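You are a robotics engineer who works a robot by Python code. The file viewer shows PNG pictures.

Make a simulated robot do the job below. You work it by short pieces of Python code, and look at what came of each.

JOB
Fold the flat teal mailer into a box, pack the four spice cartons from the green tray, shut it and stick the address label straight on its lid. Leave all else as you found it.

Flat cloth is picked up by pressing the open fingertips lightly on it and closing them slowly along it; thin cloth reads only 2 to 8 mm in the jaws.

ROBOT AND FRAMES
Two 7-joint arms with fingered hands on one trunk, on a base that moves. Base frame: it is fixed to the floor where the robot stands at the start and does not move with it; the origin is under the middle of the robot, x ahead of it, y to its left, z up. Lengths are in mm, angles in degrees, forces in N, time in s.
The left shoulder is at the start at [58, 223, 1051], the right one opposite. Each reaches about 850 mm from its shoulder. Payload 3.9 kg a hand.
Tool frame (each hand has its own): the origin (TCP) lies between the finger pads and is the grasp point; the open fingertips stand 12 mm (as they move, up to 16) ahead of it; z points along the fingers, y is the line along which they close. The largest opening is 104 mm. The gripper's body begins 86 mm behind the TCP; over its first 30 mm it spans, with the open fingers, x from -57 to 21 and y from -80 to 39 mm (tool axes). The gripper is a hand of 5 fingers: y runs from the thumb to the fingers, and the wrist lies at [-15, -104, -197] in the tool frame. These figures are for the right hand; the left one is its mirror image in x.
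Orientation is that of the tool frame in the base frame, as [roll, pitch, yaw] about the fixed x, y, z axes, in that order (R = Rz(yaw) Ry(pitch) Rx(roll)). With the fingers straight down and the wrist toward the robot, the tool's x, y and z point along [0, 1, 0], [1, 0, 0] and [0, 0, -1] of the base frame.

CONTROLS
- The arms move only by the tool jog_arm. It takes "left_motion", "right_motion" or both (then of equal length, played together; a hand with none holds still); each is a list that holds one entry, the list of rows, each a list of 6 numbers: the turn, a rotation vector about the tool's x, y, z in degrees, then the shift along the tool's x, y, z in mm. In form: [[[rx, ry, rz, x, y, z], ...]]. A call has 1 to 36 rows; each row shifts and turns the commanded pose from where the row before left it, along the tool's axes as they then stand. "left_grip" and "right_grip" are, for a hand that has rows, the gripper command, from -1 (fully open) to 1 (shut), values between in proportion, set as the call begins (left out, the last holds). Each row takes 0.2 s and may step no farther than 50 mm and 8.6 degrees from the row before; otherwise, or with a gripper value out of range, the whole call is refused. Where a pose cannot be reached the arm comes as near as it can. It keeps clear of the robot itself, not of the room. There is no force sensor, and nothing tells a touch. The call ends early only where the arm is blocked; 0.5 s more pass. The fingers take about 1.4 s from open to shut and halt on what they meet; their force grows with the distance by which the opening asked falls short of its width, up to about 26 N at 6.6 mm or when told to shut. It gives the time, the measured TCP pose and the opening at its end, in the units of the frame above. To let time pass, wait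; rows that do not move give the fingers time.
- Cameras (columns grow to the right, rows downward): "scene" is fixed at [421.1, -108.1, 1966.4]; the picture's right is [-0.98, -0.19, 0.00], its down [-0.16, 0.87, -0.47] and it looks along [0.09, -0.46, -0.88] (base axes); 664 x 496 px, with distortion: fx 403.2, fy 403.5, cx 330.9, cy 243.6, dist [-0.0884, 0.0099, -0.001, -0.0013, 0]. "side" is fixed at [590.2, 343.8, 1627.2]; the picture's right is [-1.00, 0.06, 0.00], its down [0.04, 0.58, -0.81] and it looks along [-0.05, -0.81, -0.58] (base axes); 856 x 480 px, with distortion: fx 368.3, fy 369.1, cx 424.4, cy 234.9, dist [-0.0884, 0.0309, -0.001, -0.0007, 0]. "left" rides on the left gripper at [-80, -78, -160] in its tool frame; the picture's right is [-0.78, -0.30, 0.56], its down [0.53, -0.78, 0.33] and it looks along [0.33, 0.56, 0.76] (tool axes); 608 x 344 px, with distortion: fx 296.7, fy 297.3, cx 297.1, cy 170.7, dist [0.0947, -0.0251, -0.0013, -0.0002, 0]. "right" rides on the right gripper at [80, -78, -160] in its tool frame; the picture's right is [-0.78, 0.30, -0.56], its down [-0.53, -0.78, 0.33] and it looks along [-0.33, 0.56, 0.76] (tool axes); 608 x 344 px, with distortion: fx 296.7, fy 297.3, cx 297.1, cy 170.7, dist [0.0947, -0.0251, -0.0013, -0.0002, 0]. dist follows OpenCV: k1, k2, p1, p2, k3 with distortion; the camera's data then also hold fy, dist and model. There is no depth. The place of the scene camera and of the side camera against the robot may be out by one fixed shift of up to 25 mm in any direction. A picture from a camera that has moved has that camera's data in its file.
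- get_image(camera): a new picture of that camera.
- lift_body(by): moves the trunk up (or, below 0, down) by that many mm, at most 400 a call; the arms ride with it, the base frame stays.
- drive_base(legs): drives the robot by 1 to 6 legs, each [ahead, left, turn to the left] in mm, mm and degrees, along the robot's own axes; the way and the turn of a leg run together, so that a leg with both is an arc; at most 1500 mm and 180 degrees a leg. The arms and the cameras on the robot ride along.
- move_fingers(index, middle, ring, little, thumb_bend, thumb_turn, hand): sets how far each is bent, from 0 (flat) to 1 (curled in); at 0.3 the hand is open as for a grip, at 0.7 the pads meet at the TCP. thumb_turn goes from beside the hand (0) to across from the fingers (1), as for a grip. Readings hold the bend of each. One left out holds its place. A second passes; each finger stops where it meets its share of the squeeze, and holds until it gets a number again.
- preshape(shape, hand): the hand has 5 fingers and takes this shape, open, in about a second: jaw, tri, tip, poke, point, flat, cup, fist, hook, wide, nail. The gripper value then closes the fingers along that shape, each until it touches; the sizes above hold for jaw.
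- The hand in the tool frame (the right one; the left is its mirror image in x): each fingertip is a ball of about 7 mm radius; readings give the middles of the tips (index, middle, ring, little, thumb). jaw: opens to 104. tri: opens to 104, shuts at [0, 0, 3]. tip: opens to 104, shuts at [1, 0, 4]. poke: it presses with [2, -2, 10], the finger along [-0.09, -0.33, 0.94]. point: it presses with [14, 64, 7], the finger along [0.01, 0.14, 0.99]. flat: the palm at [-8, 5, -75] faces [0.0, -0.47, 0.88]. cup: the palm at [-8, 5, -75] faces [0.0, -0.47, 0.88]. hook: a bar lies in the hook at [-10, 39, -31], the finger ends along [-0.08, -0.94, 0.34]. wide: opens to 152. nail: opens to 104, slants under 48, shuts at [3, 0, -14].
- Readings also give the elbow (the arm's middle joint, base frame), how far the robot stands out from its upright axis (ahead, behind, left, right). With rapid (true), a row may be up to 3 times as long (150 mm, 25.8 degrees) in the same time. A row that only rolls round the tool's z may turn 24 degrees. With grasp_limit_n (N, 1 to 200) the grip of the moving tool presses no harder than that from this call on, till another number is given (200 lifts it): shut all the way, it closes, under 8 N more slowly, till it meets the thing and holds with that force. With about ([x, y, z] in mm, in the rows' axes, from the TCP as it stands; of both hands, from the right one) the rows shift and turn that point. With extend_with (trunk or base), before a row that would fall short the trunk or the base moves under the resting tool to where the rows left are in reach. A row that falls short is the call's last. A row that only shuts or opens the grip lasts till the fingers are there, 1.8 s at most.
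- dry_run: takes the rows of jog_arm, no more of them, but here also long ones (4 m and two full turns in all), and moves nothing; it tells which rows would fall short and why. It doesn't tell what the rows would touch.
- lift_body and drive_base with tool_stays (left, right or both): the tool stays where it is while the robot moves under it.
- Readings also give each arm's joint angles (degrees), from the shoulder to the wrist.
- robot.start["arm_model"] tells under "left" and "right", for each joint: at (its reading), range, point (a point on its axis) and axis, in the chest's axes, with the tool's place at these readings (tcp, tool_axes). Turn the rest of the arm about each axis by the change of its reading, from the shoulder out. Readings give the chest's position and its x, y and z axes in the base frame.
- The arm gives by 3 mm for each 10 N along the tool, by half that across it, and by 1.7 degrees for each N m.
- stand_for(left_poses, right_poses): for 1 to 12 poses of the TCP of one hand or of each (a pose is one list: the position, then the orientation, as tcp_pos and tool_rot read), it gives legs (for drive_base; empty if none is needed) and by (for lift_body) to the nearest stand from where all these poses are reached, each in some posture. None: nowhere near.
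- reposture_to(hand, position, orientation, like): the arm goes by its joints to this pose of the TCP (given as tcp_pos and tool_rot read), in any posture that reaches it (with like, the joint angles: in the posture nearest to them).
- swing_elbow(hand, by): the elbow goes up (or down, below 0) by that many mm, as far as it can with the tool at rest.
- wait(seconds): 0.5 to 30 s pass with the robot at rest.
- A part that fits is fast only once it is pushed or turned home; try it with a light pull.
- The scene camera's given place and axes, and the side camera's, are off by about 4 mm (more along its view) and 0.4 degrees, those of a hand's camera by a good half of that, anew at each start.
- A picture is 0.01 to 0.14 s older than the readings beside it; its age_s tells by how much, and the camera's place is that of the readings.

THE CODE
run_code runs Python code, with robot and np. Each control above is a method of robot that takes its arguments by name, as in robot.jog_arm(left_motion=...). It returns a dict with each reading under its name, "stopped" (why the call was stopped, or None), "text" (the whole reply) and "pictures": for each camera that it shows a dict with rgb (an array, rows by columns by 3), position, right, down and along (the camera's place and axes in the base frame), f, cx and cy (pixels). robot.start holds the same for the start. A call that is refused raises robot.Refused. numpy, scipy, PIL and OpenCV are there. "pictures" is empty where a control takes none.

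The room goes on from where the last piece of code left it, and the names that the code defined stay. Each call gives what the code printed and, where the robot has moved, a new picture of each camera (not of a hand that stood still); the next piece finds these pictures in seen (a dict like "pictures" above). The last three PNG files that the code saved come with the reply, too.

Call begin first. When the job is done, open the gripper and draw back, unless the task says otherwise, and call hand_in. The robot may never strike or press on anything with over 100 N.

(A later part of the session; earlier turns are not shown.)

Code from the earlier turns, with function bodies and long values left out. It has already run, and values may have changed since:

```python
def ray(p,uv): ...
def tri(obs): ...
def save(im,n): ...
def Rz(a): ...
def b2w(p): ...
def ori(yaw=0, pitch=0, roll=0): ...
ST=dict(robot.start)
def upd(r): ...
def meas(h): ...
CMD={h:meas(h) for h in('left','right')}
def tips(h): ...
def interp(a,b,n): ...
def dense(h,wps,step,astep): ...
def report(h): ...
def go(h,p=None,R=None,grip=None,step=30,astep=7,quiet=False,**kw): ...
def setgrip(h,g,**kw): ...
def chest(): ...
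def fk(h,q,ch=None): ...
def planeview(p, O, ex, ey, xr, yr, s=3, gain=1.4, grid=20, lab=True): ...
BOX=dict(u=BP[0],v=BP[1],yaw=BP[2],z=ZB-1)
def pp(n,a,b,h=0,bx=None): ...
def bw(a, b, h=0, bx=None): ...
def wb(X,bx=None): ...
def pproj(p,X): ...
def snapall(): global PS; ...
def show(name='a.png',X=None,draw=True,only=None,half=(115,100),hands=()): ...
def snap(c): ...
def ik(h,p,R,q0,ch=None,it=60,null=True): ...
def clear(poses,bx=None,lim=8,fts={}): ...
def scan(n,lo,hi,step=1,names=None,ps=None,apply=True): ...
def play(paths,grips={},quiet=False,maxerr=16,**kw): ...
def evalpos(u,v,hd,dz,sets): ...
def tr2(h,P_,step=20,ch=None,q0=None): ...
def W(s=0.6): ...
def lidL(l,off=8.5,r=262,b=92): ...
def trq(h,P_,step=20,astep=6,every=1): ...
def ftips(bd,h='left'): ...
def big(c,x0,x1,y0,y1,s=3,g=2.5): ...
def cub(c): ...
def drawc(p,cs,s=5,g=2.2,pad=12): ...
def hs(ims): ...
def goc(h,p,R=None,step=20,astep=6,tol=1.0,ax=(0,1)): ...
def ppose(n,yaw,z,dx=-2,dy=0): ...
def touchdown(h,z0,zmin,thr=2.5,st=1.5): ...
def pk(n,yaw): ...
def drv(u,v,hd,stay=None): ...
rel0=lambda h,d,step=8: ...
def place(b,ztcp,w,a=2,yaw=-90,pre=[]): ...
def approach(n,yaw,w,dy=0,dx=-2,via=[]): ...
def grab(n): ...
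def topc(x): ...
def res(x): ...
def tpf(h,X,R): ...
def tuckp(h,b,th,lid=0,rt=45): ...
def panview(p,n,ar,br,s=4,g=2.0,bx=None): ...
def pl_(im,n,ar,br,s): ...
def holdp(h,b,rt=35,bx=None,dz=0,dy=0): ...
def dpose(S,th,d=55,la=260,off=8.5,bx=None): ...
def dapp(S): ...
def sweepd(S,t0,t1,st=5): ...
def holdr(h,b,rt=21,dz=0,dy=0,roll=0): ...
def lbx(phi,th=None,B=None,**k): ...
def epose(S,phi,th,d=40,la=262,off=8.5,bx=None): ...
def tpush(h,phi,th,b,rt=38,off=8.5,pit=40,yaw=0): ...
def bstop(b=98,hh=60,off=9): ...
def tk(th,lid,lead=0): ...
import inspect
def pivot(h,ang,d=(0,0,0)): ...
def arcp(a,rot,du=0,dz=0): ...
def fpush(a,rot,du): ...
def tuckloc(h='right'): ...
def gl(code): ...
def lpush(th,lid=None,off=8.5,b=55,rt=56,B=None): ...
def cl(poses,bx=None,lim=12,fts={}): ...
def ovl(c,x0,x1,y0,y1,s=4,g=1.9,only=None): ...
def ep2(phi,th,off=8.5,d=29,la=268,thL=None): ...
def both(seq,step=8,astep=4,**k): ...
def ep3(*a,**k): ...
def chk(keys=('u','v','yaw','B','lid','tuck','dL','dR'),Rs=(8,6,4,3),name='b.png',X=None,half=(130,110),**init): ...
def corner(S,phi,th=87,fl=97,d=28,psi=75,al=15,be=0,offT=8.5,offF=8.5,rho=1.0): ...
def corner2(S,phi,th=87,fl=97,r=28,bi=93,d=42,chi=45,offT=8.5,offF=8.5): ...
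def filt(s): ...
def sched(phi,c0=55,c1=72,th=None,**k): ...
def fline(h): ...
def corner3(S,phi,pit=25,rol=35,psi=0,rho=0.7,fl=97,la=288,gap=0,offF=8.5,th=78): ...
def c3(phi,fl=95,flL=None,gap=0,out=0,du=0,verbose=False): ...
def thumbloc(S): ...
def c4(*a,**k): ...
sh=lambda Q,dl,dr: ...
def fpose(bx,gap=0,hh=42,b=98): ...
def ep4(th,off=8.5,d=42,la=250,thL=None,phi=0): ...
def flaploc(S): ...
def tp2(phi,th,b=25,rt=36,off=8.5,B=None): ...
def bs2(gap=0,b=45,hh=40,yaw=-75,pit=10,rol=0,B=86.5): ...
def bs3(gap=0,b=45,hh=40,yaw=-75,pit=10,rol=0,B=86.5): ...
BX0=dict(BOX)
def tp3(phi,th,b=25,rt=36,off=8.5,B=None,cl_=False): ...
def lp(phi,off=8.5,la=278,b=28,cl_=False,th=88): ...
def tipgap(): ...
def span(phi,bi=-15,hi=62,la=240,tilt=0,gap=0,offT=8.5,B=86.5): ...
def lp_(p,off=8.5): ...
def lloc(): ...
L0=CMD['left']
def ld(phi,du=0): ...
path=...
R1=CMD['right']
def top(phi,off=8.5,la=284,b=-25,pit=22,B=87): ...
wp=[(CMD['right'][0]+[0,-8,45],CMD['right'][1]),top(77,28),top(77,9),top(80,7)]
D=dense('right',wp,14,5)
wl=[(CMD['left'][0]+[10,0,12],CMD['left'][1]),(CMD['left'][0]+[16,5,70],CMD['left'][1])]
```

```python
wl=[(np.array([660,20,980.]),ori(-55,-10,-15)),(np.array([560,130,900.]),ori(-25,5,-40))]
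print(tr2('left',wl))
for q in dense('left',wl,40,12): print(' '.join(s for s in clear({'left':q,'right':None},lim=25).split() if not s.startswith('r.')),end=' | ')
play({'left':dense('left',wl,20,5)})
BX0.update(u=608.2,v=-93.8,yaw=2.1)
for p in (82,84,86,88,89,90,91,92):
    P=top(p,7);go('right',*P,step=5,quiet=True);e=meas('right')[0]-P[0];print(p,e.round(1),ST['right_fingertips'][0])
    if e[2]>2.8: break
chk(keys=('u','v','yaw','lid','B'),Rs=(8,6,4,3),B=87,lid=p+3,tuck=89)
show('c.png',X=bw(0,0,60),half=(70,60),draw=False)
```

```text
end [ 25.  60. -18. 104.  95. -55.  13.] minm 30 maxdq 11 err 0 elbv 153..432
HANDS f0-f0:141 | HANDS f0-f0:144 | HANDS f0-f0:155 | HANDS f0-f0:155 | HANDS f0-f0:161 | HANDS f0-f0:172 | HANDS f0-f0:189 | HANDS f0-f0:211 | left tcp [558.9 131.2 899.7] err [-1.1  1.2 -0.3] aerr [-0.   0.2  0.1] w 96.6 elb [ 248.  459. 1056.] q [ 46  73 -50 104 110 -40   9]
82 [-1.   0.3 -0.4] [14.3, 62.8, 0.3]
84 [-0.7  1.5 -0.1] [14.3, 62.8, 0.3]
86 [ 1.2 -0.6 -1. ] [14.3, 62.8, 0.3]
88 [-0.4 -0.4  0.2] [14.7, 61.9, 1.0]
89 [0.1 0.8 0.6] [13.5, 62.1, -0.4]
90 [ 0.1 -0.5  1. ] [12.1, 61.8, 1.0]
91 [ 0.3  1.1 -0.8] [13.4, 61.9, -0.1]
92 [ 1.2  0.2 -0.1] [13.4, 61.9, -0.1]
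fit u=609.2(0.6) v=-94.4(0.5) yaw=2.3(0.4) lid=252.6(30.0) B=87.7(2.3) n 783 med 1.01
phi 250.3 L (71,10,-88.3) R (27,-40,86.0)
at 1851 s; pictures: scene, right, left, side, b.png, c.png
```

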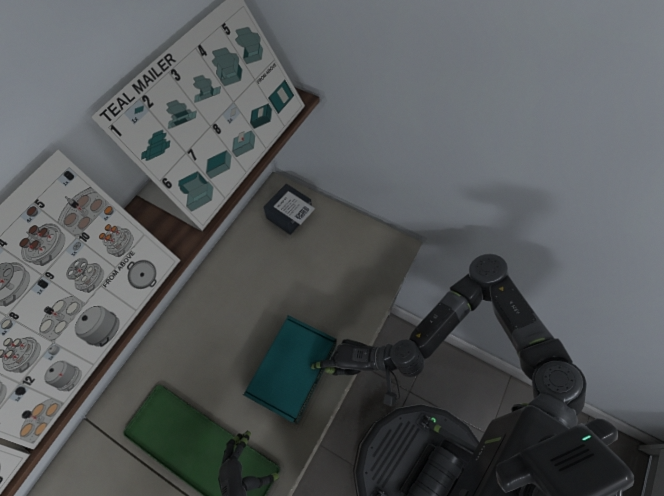

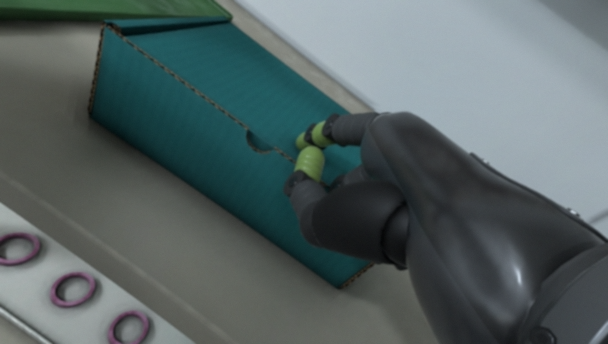

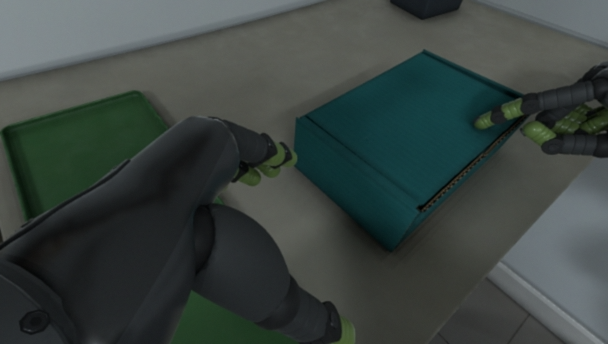

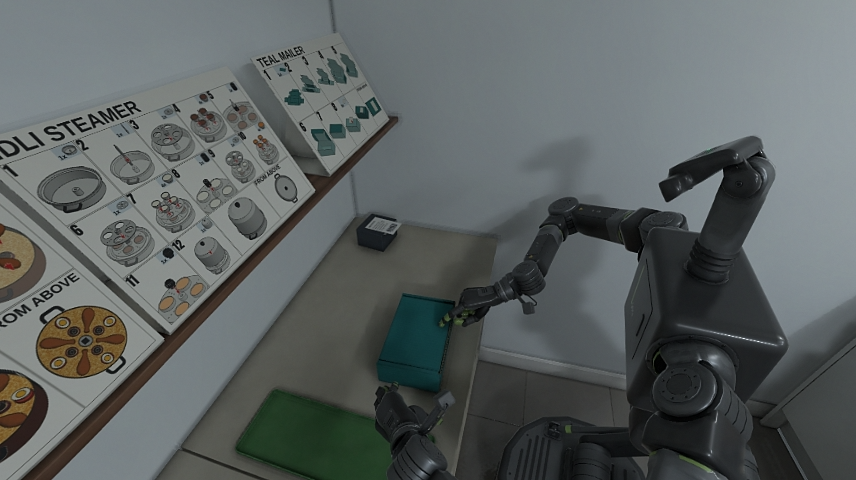

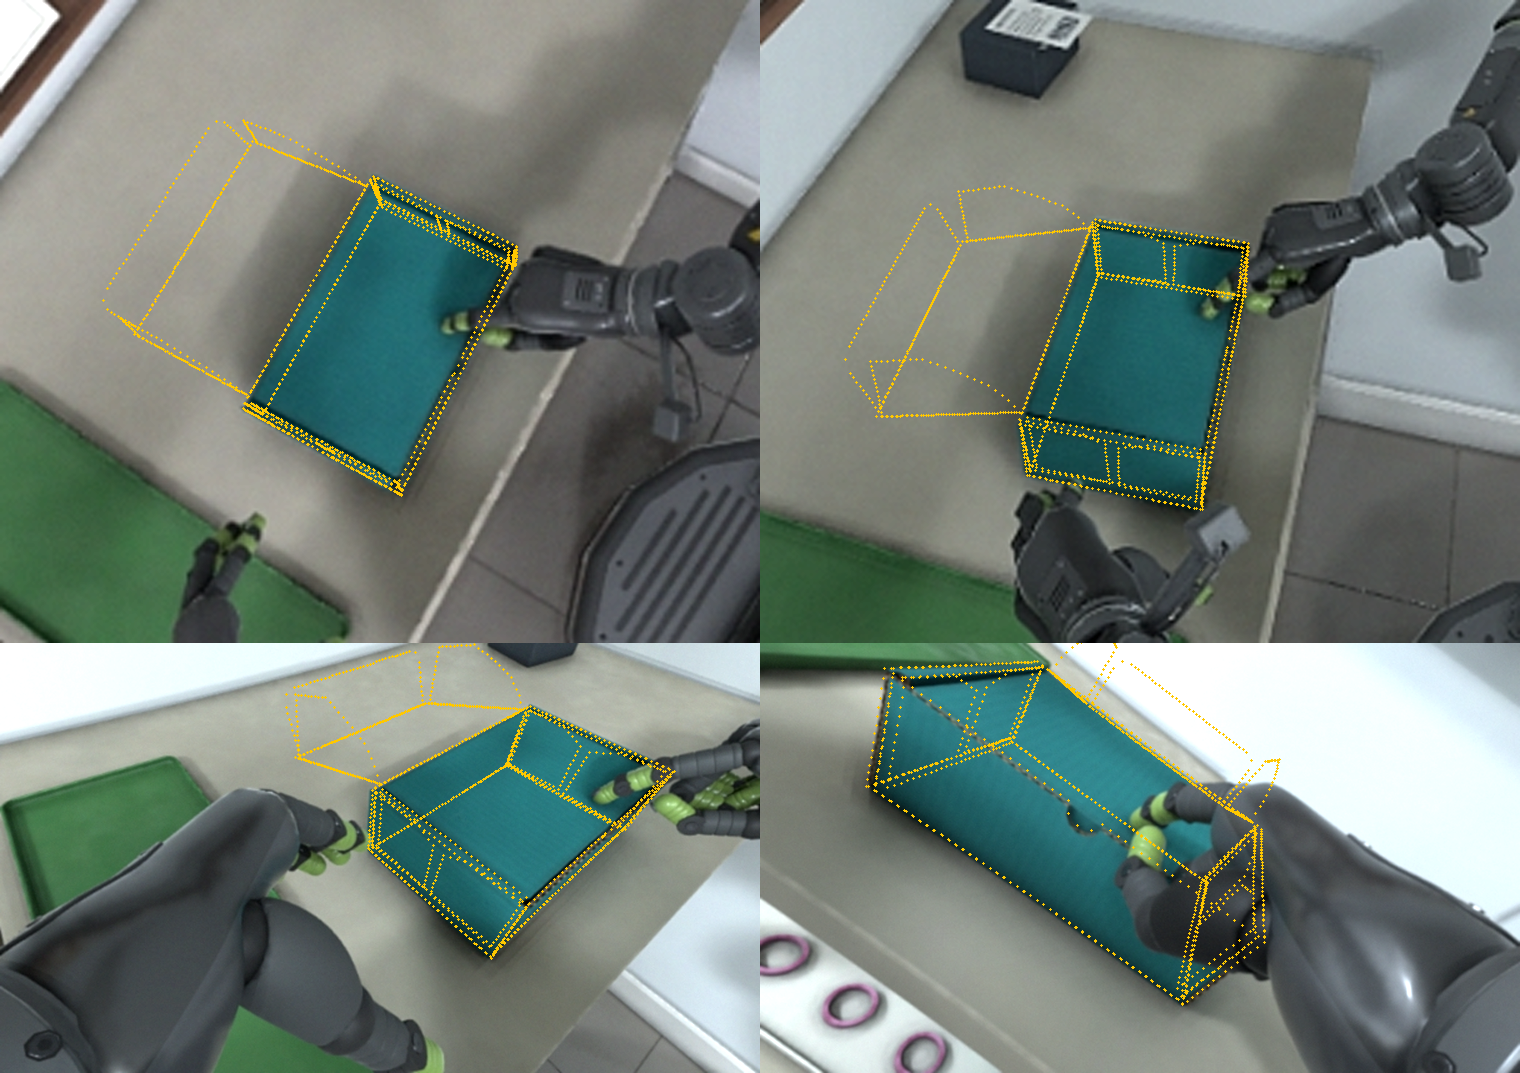

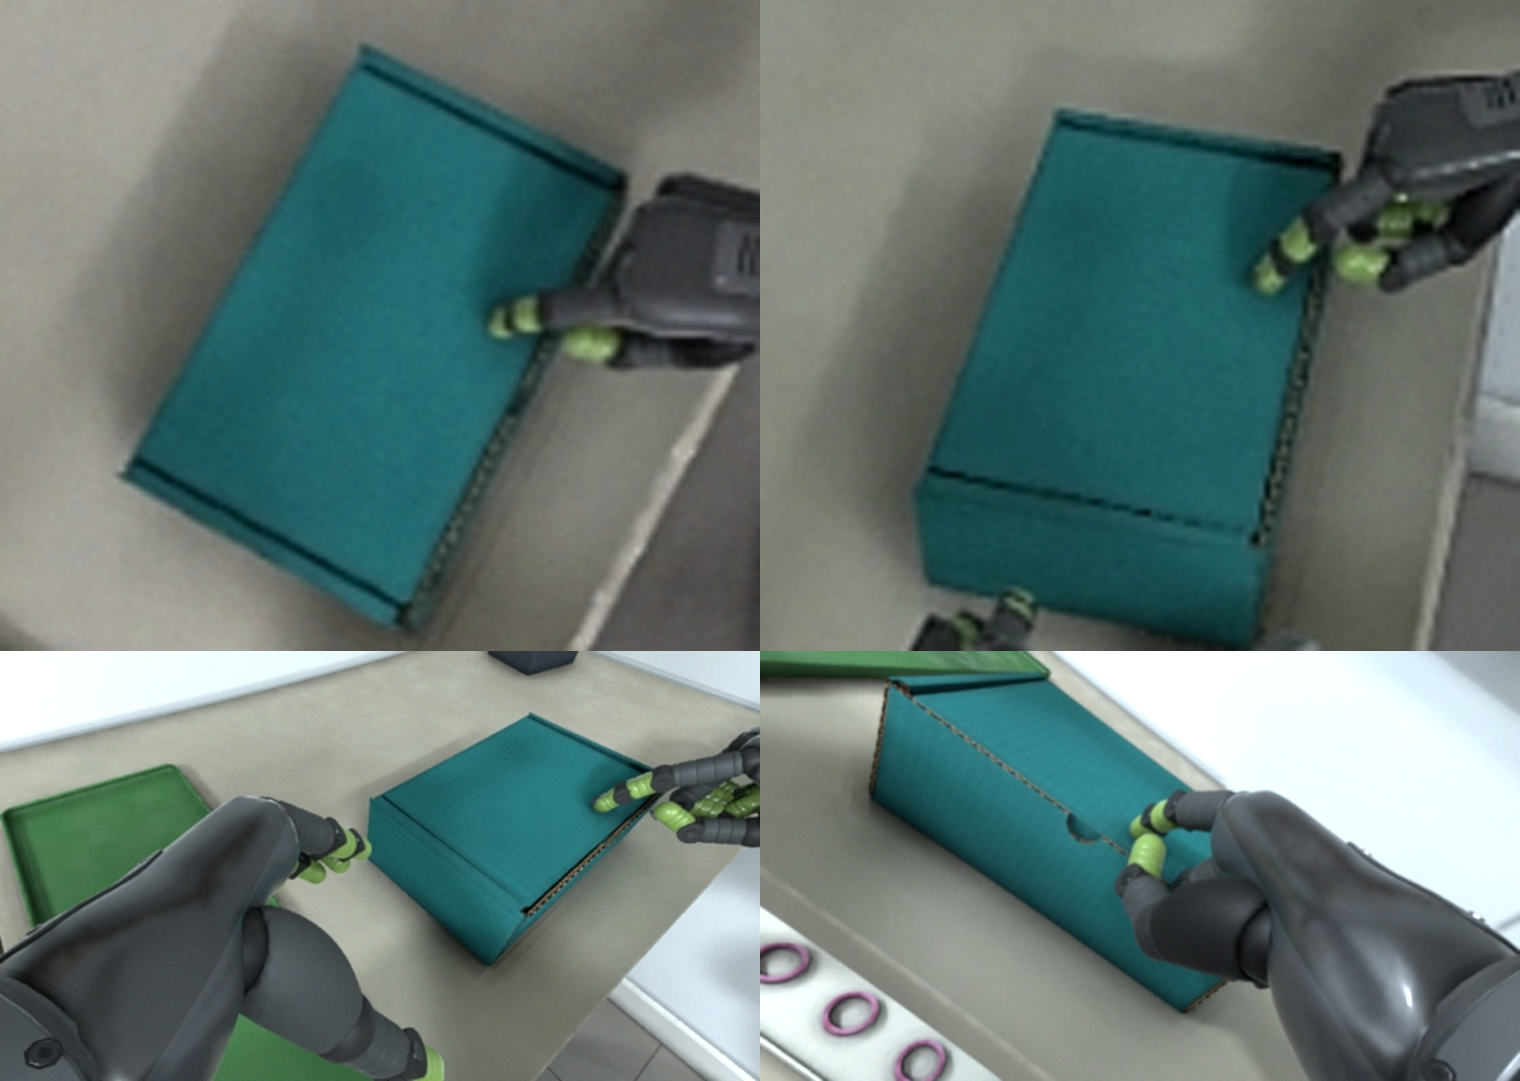

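```python
BOX.update(lid=94.5,B=87.5,tuck=88,dL=92,dR=91)
W(10)
play({'right':dense('right',[top(90,8),top(86,8),top(84,20)],4,3)});W(2)
snapall();show('c.png',X=bw(0,0,60),half=(70,60),draw=False)
W(10)
snapall();scan('lid',75,97,0.5,names=['lid'],apply=False)
save(np.hstack([big('right',70,330,0,190,3,1.8),big('left',290,550,80,270,3,2.0)]),'a.png')
```

```text
right tcp [ 508.5 -148.6  868.8] err [ 0.7 -0.8 -1. ] aerr [ 0.  -0.  -0.1] w 0.0 elb [ 255. -516. 1030.] q [ 70  44 -88 126  12 -57  80]
scan lid [(92.5, 1.2), (82.5, 0.7), (85.5, 0.7)]
at 1880 s; pictures: scene, right, side, c.png, a.png
```

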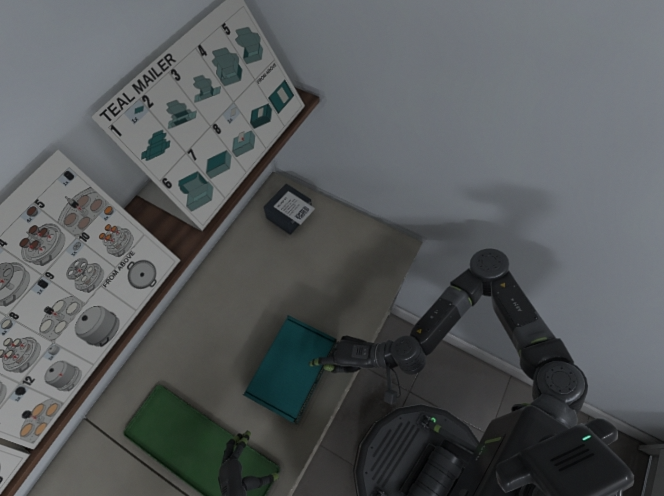

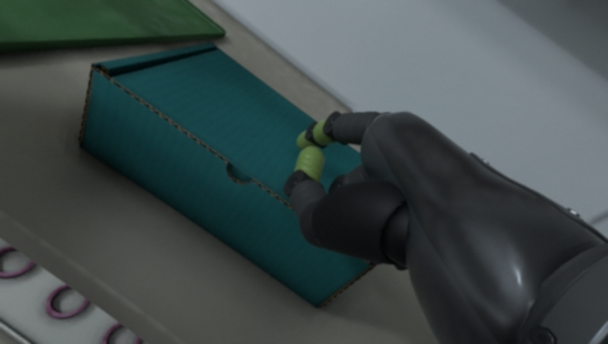

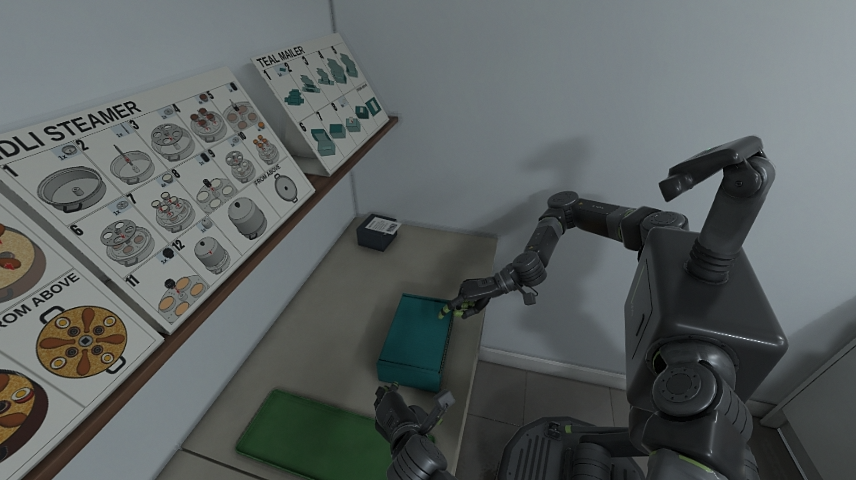

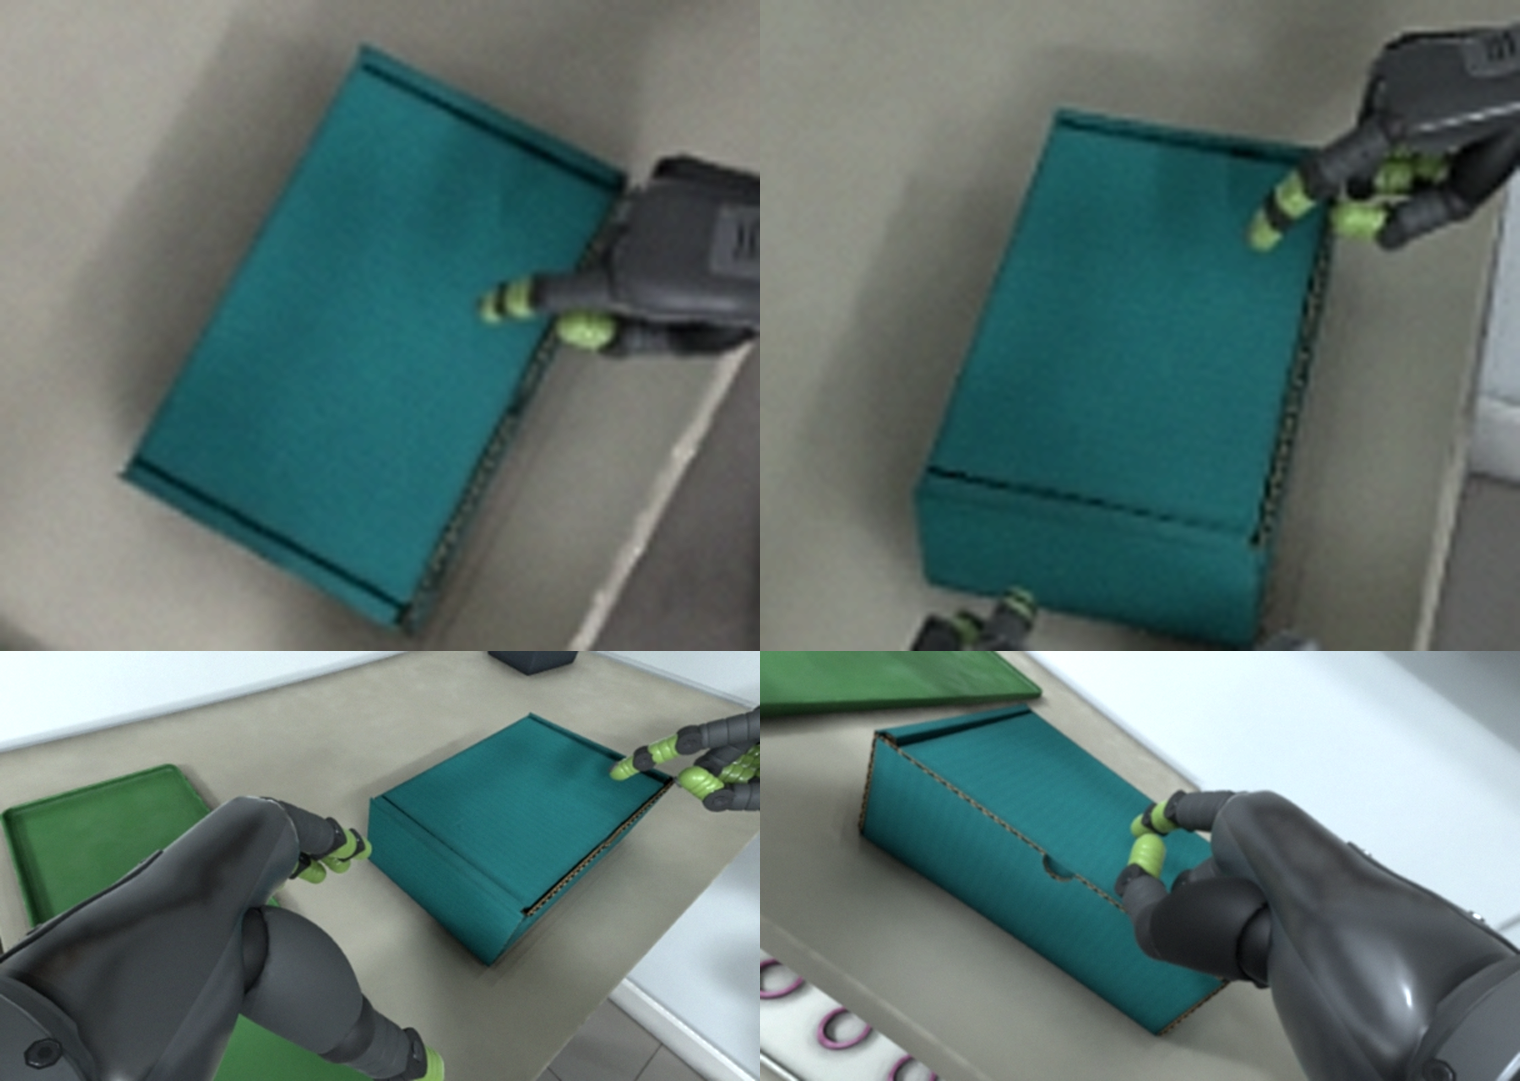

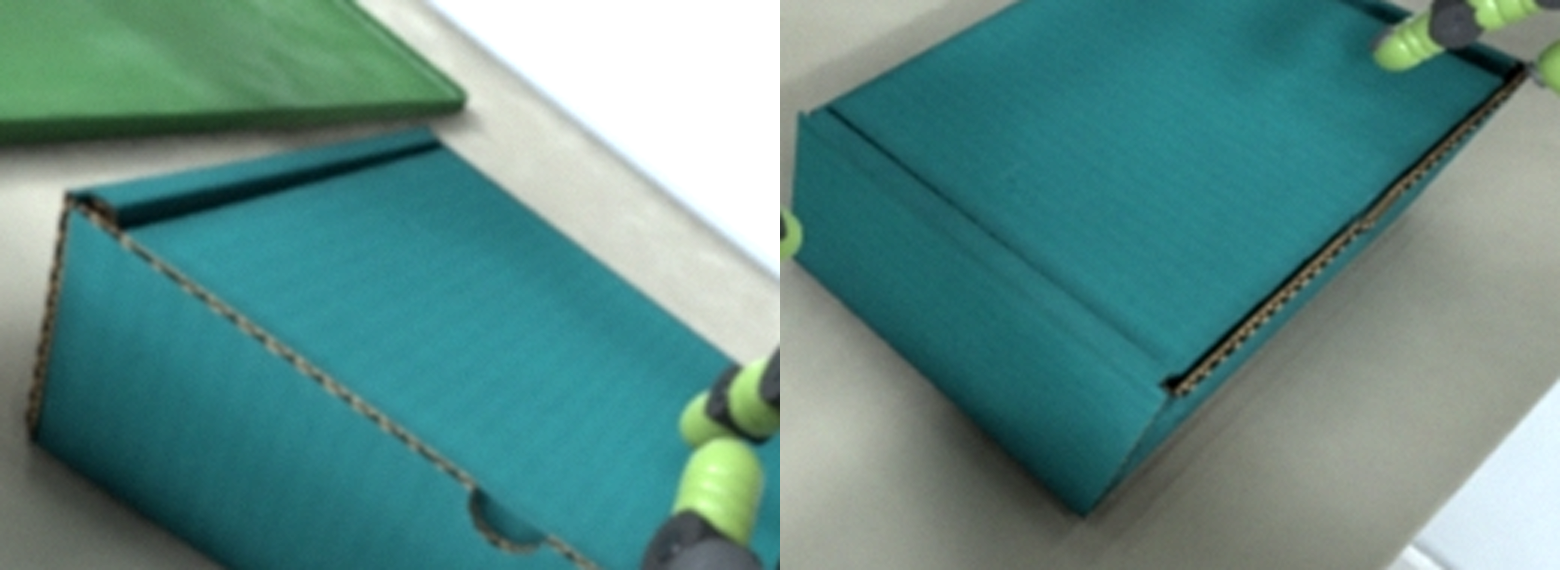

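```python
BOX.update(lid=94,B=87.5)
CR=np.array([[-0.78,0.30,-0.56],[-0.53,-0.78,0.33],[-0.33,0.56,0.76]])
def pix(P,X):
    c=P[0]+P[1]@[80,-78,-160];d=CR@(P[1].T@(np.array(X,float)-c));return (297*d[:2]/d[2]+[297,171]).round(0),round(np.linalg.norm(d)),c.round(0)
LX=np.array([870,-525,857.])
for p,o in[((700,-440,930),(-45,25,0)),((740,-480,920),(-35,35,0)),((760,-470,900),(-50,30,0)),((720,-540,880),(-20,45,0)),((780,-520,930),(-30,15,0))]:
    P=(np.array(p,float),ori(*o));print(p,o,pix(P,LX))
PP=[(np.array([760,-518,880.]),ori(-7,60,0)),(np.array([835,-527,857.]),ori(-7,60,0)),(np.array([800,-522,920.]),ori(-7,60,0))]
PL=[(np.array([560,-95,885.]),ori(2,60,0))]
for st in[(90,-170,-10),(90,-170,-25),(90,-120,-25),(90,-170,0)]:
    evalpos(*st,0,{'pick':('right',PP),'place':('right',PL)})
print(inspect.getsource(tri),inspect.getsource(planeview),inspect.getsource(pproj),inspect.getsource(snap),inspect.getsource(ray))
```

```text
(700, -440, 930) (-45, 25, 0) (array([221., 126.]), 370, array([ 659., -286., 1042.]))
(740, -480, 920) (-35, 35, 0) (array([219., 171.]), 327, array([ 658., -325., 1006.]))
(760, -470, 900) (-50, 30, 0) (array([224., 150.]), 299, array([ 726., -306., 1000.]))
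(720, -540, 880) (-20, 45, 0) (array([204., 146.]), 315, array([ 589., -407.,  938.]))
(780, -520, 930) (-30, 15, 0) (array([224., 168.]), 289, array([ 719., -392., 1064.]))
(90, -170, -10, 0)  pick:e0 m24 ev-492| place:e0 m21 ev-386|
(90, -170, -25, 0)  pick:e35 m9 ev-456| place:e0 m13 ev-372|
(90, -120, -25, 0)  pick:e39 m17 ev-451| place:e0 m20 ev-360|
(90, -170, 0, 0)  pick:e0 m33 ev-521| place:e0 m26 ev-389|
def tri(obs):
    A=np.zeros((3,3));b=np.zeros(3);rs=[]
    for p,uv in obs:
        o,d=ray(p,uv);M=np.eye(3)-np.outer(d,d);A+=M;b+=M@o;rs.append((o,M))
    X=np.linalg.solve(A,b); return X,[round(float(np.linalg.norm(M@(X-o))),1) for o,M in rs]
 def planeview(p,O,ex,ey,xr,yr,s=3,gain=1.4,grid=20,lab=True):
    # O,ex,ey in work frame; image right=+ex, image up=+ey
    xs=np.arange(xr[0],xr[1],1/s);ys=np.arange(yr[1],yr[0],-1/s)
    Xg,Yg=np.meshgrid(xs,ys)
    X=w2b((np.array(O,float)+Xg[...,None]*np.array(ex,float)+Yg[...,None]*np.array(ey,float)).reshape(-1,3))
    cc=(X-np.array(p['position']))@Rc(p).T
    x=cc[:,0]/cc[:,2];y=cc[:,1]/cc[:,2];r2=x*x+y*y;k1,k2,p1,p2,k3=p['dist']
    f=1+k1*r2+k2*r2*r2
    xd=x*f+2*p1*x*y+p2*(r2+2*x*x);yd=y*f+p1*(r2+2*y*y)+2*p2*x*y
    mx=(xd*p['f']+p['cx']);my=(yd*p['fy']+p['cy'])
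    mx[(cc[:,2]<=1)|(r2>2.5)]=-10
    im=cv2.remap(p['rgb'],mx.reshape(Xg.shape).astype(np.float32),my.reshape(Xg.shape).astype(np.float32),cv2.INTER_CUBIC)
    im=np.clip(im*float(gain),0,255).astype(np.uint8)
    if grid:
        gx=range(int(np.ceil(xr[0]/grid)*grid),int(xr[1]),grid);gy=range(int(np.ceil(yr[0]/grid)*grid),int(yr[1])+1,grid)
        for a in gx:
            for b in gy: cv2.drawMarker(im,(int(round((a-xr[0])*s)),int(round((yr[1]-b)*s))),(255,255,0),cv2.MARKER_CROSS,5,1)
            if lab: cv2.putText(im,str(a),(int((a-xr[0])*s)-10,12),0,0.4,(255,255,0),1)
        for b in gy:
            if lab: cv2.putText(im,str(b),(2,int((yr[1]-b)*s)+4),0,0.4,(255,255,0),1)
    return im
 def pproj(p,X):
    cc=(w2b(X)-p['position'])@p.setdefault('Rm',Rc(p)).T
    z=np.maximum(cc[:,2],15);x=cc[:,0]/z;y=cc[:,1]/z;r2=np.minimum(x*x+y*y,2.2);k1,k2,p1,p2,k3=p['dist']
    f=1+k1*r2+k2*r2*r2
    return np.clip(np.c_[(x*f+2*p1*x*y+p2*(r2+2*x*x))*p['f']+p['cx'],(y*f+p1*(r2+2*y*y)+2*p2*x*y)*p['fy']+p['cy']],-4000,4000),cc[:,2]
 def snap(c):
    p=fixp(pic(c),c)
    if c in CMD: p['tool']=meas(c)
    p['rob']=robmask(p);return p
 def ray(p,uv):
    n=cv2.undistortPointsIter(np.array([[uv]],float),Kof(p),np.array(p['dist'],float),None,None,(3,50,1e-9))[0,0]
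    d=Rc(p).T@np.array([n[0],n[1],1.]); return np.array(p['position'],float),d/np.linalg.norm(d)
at 1880 s; pictures: none, as the robot has not moved
```

```python
wr=[(CMD['right'][0]+[0,0,60],CMD['right'][1]),(np.array([620,-170,990.]),ori(-20,45,0))]
wl=[(np.array([540,190,1000.]),ori(-15,15,-25))]
print(tr2('right',wr),tr2('left',wl))
play({'right':dense('right',wr,20,5),'left':dense('left',wl,15,4)})
print(ST['text'].split('stands out')[1][:60])
```

```text
end [ 40.   2. -44. 109. -39. -82.  48.] minm 14 maxdq 14 err 0 elbv -510..-297 end [ 31.  95. -27. 125.  81. -32.  45.] minm 18 maxdq 9 err 0 elbv 466..491
right tcp [ 621.1 -171.1  989. ] err [ 1.1 -1.1 -1. ] aerr [-0.1  0.   0.1] w 0.0 elb [ 348. -408. 1050.] q [  79   20  -88  109   -7 -101   89]
left tcp [540.5 188.9 999.5] err [ 0.5 -1.1 -0.5] aerr [-0.3  0.4  0.2] w 96.6 elb [ 171.  489. 1143.] q [ 50  93 -45 125  82 -34  44]
: [630.0, 394.0, 620.0, 368.0]
chest position: [31.3, -63.3,
at 1885 s; pictures: scene, right, left, side
```

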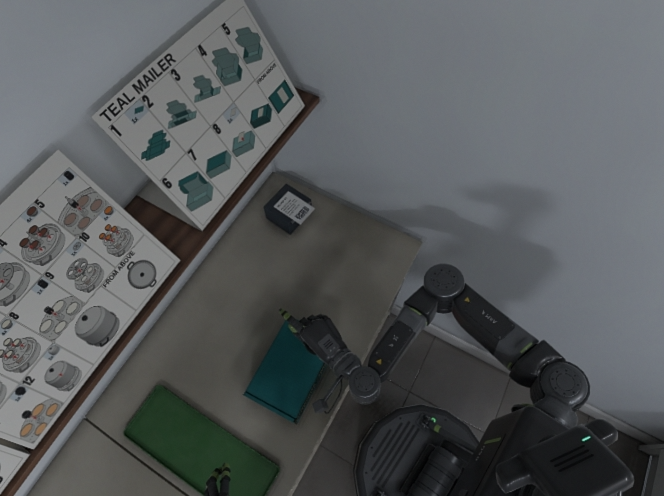

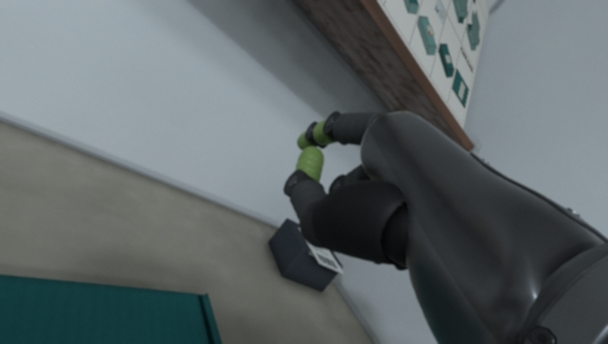

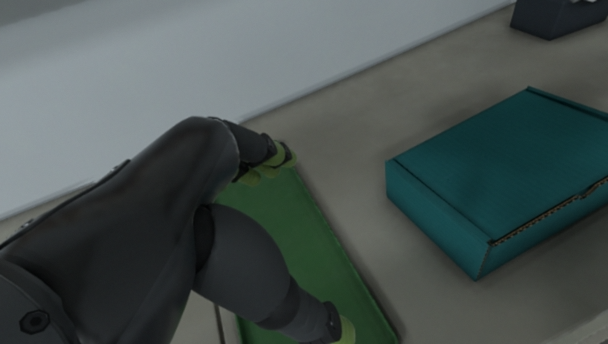

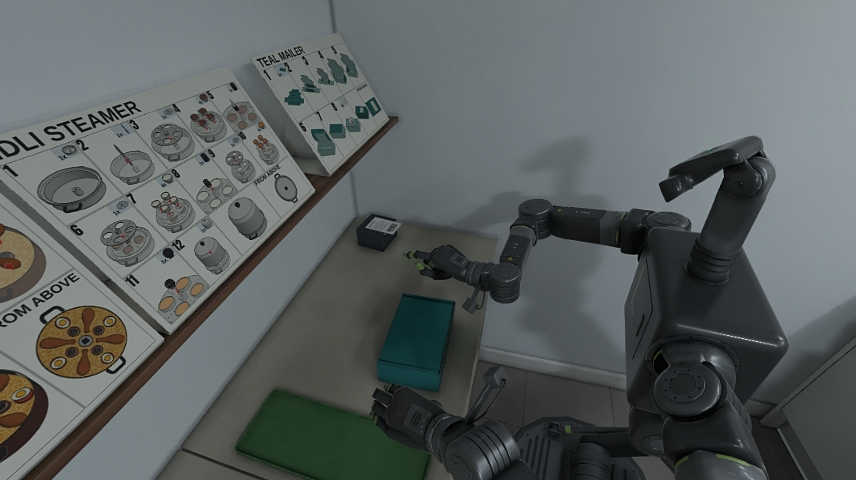

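```python
drv(85,-165,-4);report('right');report('left')
upd(robot.preshape(shape='tri',hand='right'));setgrip('right',0.0);W(0.5)
print(ST['right_fingertips'],ST['right_bend'])
V1=(np.array([735,-430,930.]),ori(-38,35,0))
print(tr2('right',[V1]),pix(V1,LX))
go('right',*V1,step=15,astep=4)
LV2=[snap('right')];snapall()
save(np.hstack([big('right',100,340,60,260,4,1.7),big('side',345,415,200,258,14,1.9)[:800]]),'a.png')
```

```text
drive None [  84.6 -163.9   -4.2]
right tcp [ 654.4 -244.7  988.9] err [0. 0. 0.] aerr [0. 0. 0.] w 0.0 elb [ 397. -501. 1050.] q [  79   20  -88  109   -7 -101   89]
left tcp [551.7 108.8 999.8] err [0. 0. 0.] aerr [0. 0. 0.] w 96.6 elb [ 164.  384. 1145.] q [ 50  93 -45 125  82 -34  44]
[[8.7, 32.7, 4.4], [-7.9, 32.0, 3.6], [-25.7, -7.4, -54.9], [-36.0, -7.9, -60.6], [0.4, -34.5, 2.4]] [0.5, 0.5, 0.95, 0.96, 0.5, 1.0]
end [ 45.   8. -28.  87. -35. -79.  54.] minm 23 maxdq 29 err 0 elbv -461..-409 (array([240., 178.]), 365, array([ 662., -271., 1016.]))
right tcp [ 733.7 -432.8  929.9] err [-1.3 -2.8 -0.1] aerr [-0.   0.   0.1] w 51.8 elb [ 368. -552. 1040.] q [ 76  29 -81  88   2 -91  91]
at 1897 s; pictures: scene, right, left, side, a.png
```

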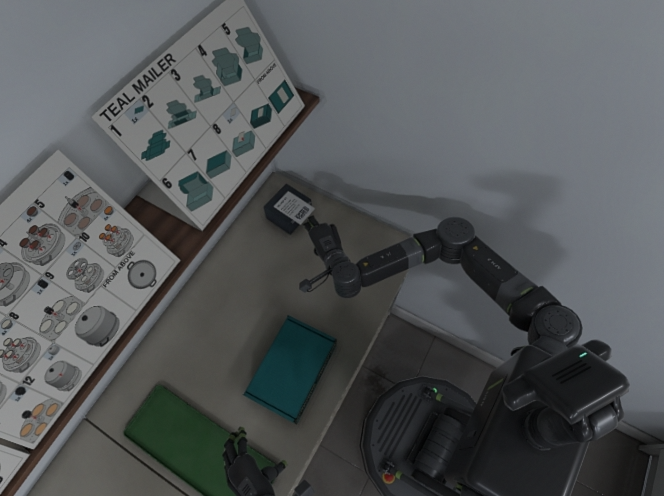

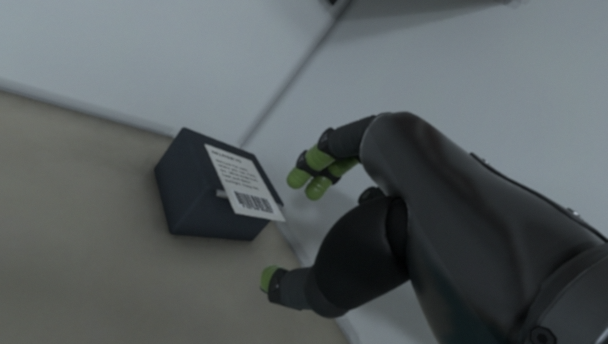

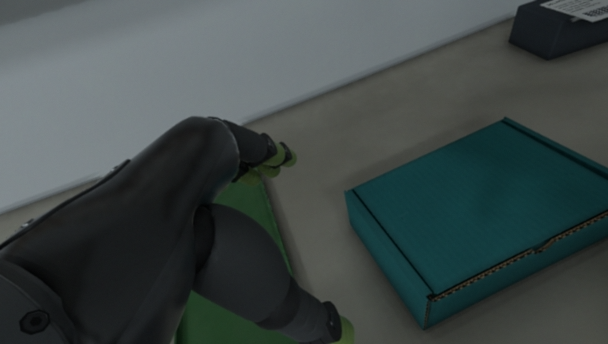

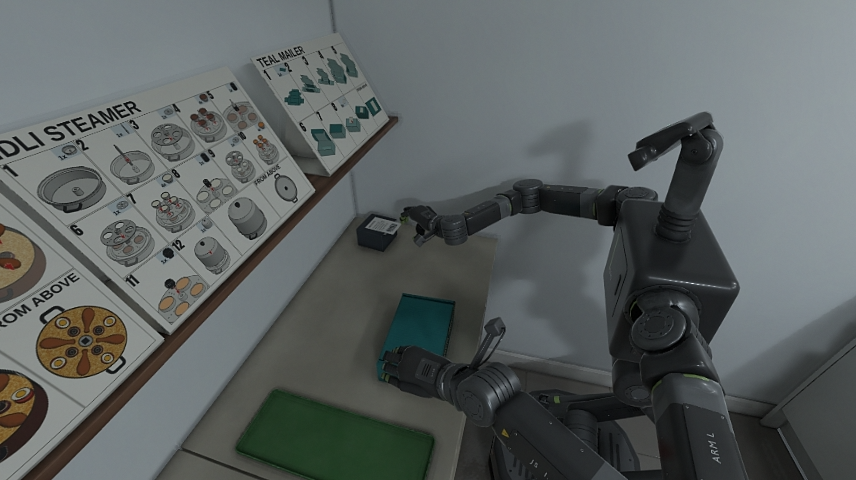

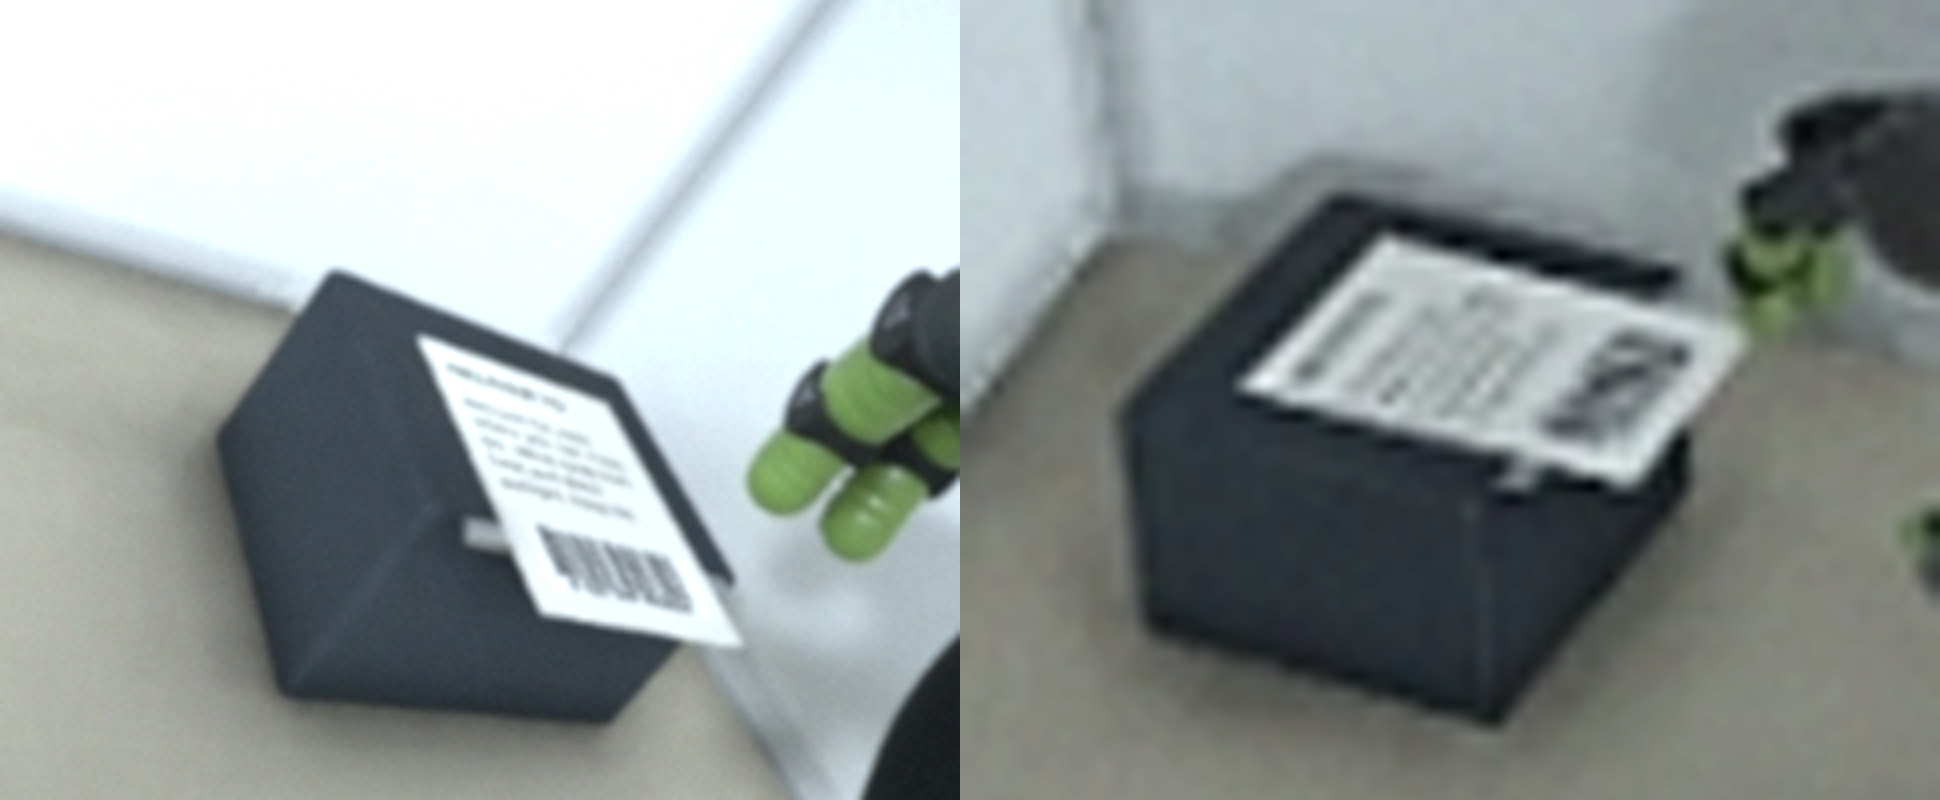

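```python
cv_=lambda X,Y,s,x0,y0:((X+.5)/s-.5+x0,(Y+.5)/s-.5+y0)
rc=[cv_(*q,4,100,60) for q in[(416,336),(606,402),(745,648),(538,614)]]
sc=[cv_(q[0]-960,q[1],14,345,200) for q in[(1236,386),(1384,234),(1753,331),(1628,486)]]
LC=[]
for a,b in zip(rc,sc):
    X,e=tri([(PS['right'],a),(PS['side'],b)]);LC.append(b2w(X));print(b2w(X).round(1),e)
LC=np.array(LC);print([round(np.linalg.norm(LC[i]-LC[(i+1)%4]),1) for i in range(4)])
for nm,a,b in[('top FL',(432,505),(1478,497)),('bot FL',(285,697),(1492,725)),('top BL',(333,268),(1120,405)),('bot BL',(217,440),(1143,630)),('bar L',(467,535),(1497,478))]:
    X,e=tri([(PS['right'],cv_(*a,4,100,60)),(PS['side'],cv_(b[0]-960,b[1],14,345,200))]);print(nm,b2w(X).round(1),e)
zz=LC[:,2].mean()
save(np.hstack([planeview(PS[c],[0,0,zz],[0,-1,0],[1,0,0],(460,610),(790,970),4,g,20) for c,g in(('scene',1.9),('side',1.7),('right',1.5))]),'a.png')
```

```text
[ 927.9 -504.8  856. ] [1.0, 1.0]
[ 915.  -579.7  858. ] [1.4, 1.4]
[ 806.4 -572.5  850.8] [0.4, 0.4]
[ 814.6 -490.1  854.1] [1.0, 1.0]
[np.float64(76.0), np.float64(109.1), np.float64(82.8), np.float64(114.3)]
top FL [ 848.5 -472.   857. ] [1.3, 1.3]
bot FL [ 850.3 -473.8  781.7] [1.1, 1.1]
top BL [ 953.  -486.4  857.2] [1.7, 1.7]
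bot BL [ 955.5 -488.2  782.3] [1.2, 1.2]
bar L [ 852.3 -494.2  845.6] [2.3, 2.3]
at 1897 s; pictures: a.png
```

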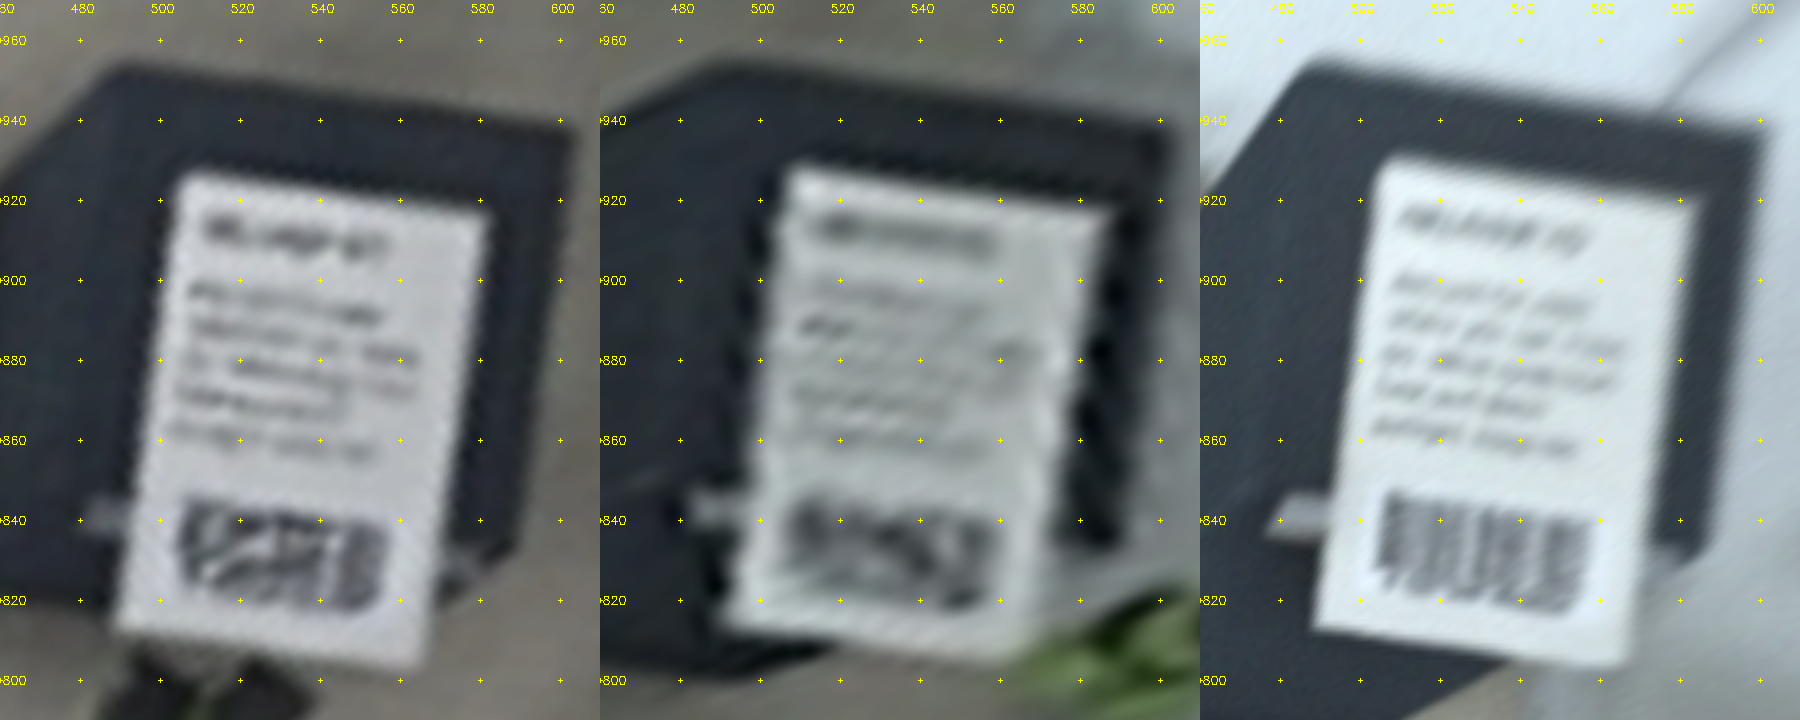

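```python
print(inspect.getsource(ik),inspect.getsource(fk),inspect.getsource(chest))
pts=fk('right',ST['right_joint angles'])[2];print(np.array(pts).round(0));print(np.linalg.norm(pts[3]-pts[1]),np.linalg.norm(pts[5]-pts[3]))
LY=-7.5;LE=np.array([808,-527,857.]);ldir=Rz(LY)@[1,0,0]
def lpinch(ins=13,dz=1.6,pit=61,yaw=0): return (LE+ldir*ins+[0,0,dz],ori(LY+yaw,pit,0))
P=lpinch();Wr=P[0]+P[1]@[-15,-104,-197];print(Wr)
```

```text
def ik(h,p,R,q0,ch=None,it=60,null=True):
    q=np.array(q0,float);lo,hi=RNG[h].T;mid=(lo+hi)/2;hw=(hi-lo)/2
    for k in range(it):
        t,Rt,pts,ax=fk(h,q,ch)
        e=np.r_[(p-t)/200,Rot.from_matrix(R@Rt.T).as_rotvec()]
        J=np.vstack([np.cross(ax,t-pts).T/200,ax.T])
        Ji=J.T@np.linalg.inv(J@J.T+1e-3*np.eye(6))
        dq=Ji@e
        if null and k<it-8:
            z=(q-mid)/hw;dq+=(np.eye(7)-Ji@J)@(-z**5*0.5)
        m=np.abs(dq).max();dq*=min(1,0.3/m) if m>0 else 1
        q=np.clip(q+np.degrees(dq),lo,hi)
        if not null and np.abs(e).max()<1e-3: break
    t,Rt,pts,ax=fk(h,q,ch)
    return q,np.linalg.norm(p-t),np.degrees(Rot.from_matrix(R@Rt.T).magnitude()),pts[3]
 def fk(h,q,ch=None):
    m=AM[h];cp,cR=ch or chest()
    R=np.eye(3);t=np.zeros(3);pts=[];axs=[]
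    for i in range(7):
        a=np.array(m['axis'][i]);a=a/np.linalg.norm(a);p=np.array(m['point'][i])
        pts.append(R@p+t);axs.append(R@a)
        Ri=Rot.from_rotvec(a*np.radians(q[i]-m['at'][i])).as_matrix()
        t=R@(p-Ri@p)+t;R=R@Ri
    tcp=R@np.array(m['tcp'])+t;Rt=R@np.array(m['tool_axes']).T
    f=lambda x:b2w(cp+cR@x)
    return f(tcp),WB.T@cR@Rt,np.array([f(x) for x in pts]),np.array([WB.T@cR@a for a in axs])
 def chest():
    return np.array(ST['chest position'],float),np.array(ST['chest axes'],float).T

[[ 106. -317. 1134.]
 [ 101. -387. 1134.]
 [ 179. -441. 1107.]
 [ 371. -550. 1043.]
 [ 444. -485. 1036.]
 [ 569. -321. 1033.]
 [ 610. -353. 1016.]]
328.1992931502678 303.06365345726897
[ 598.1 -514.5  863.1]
at 1897 s; pictures: none, as the robot has not moved
```

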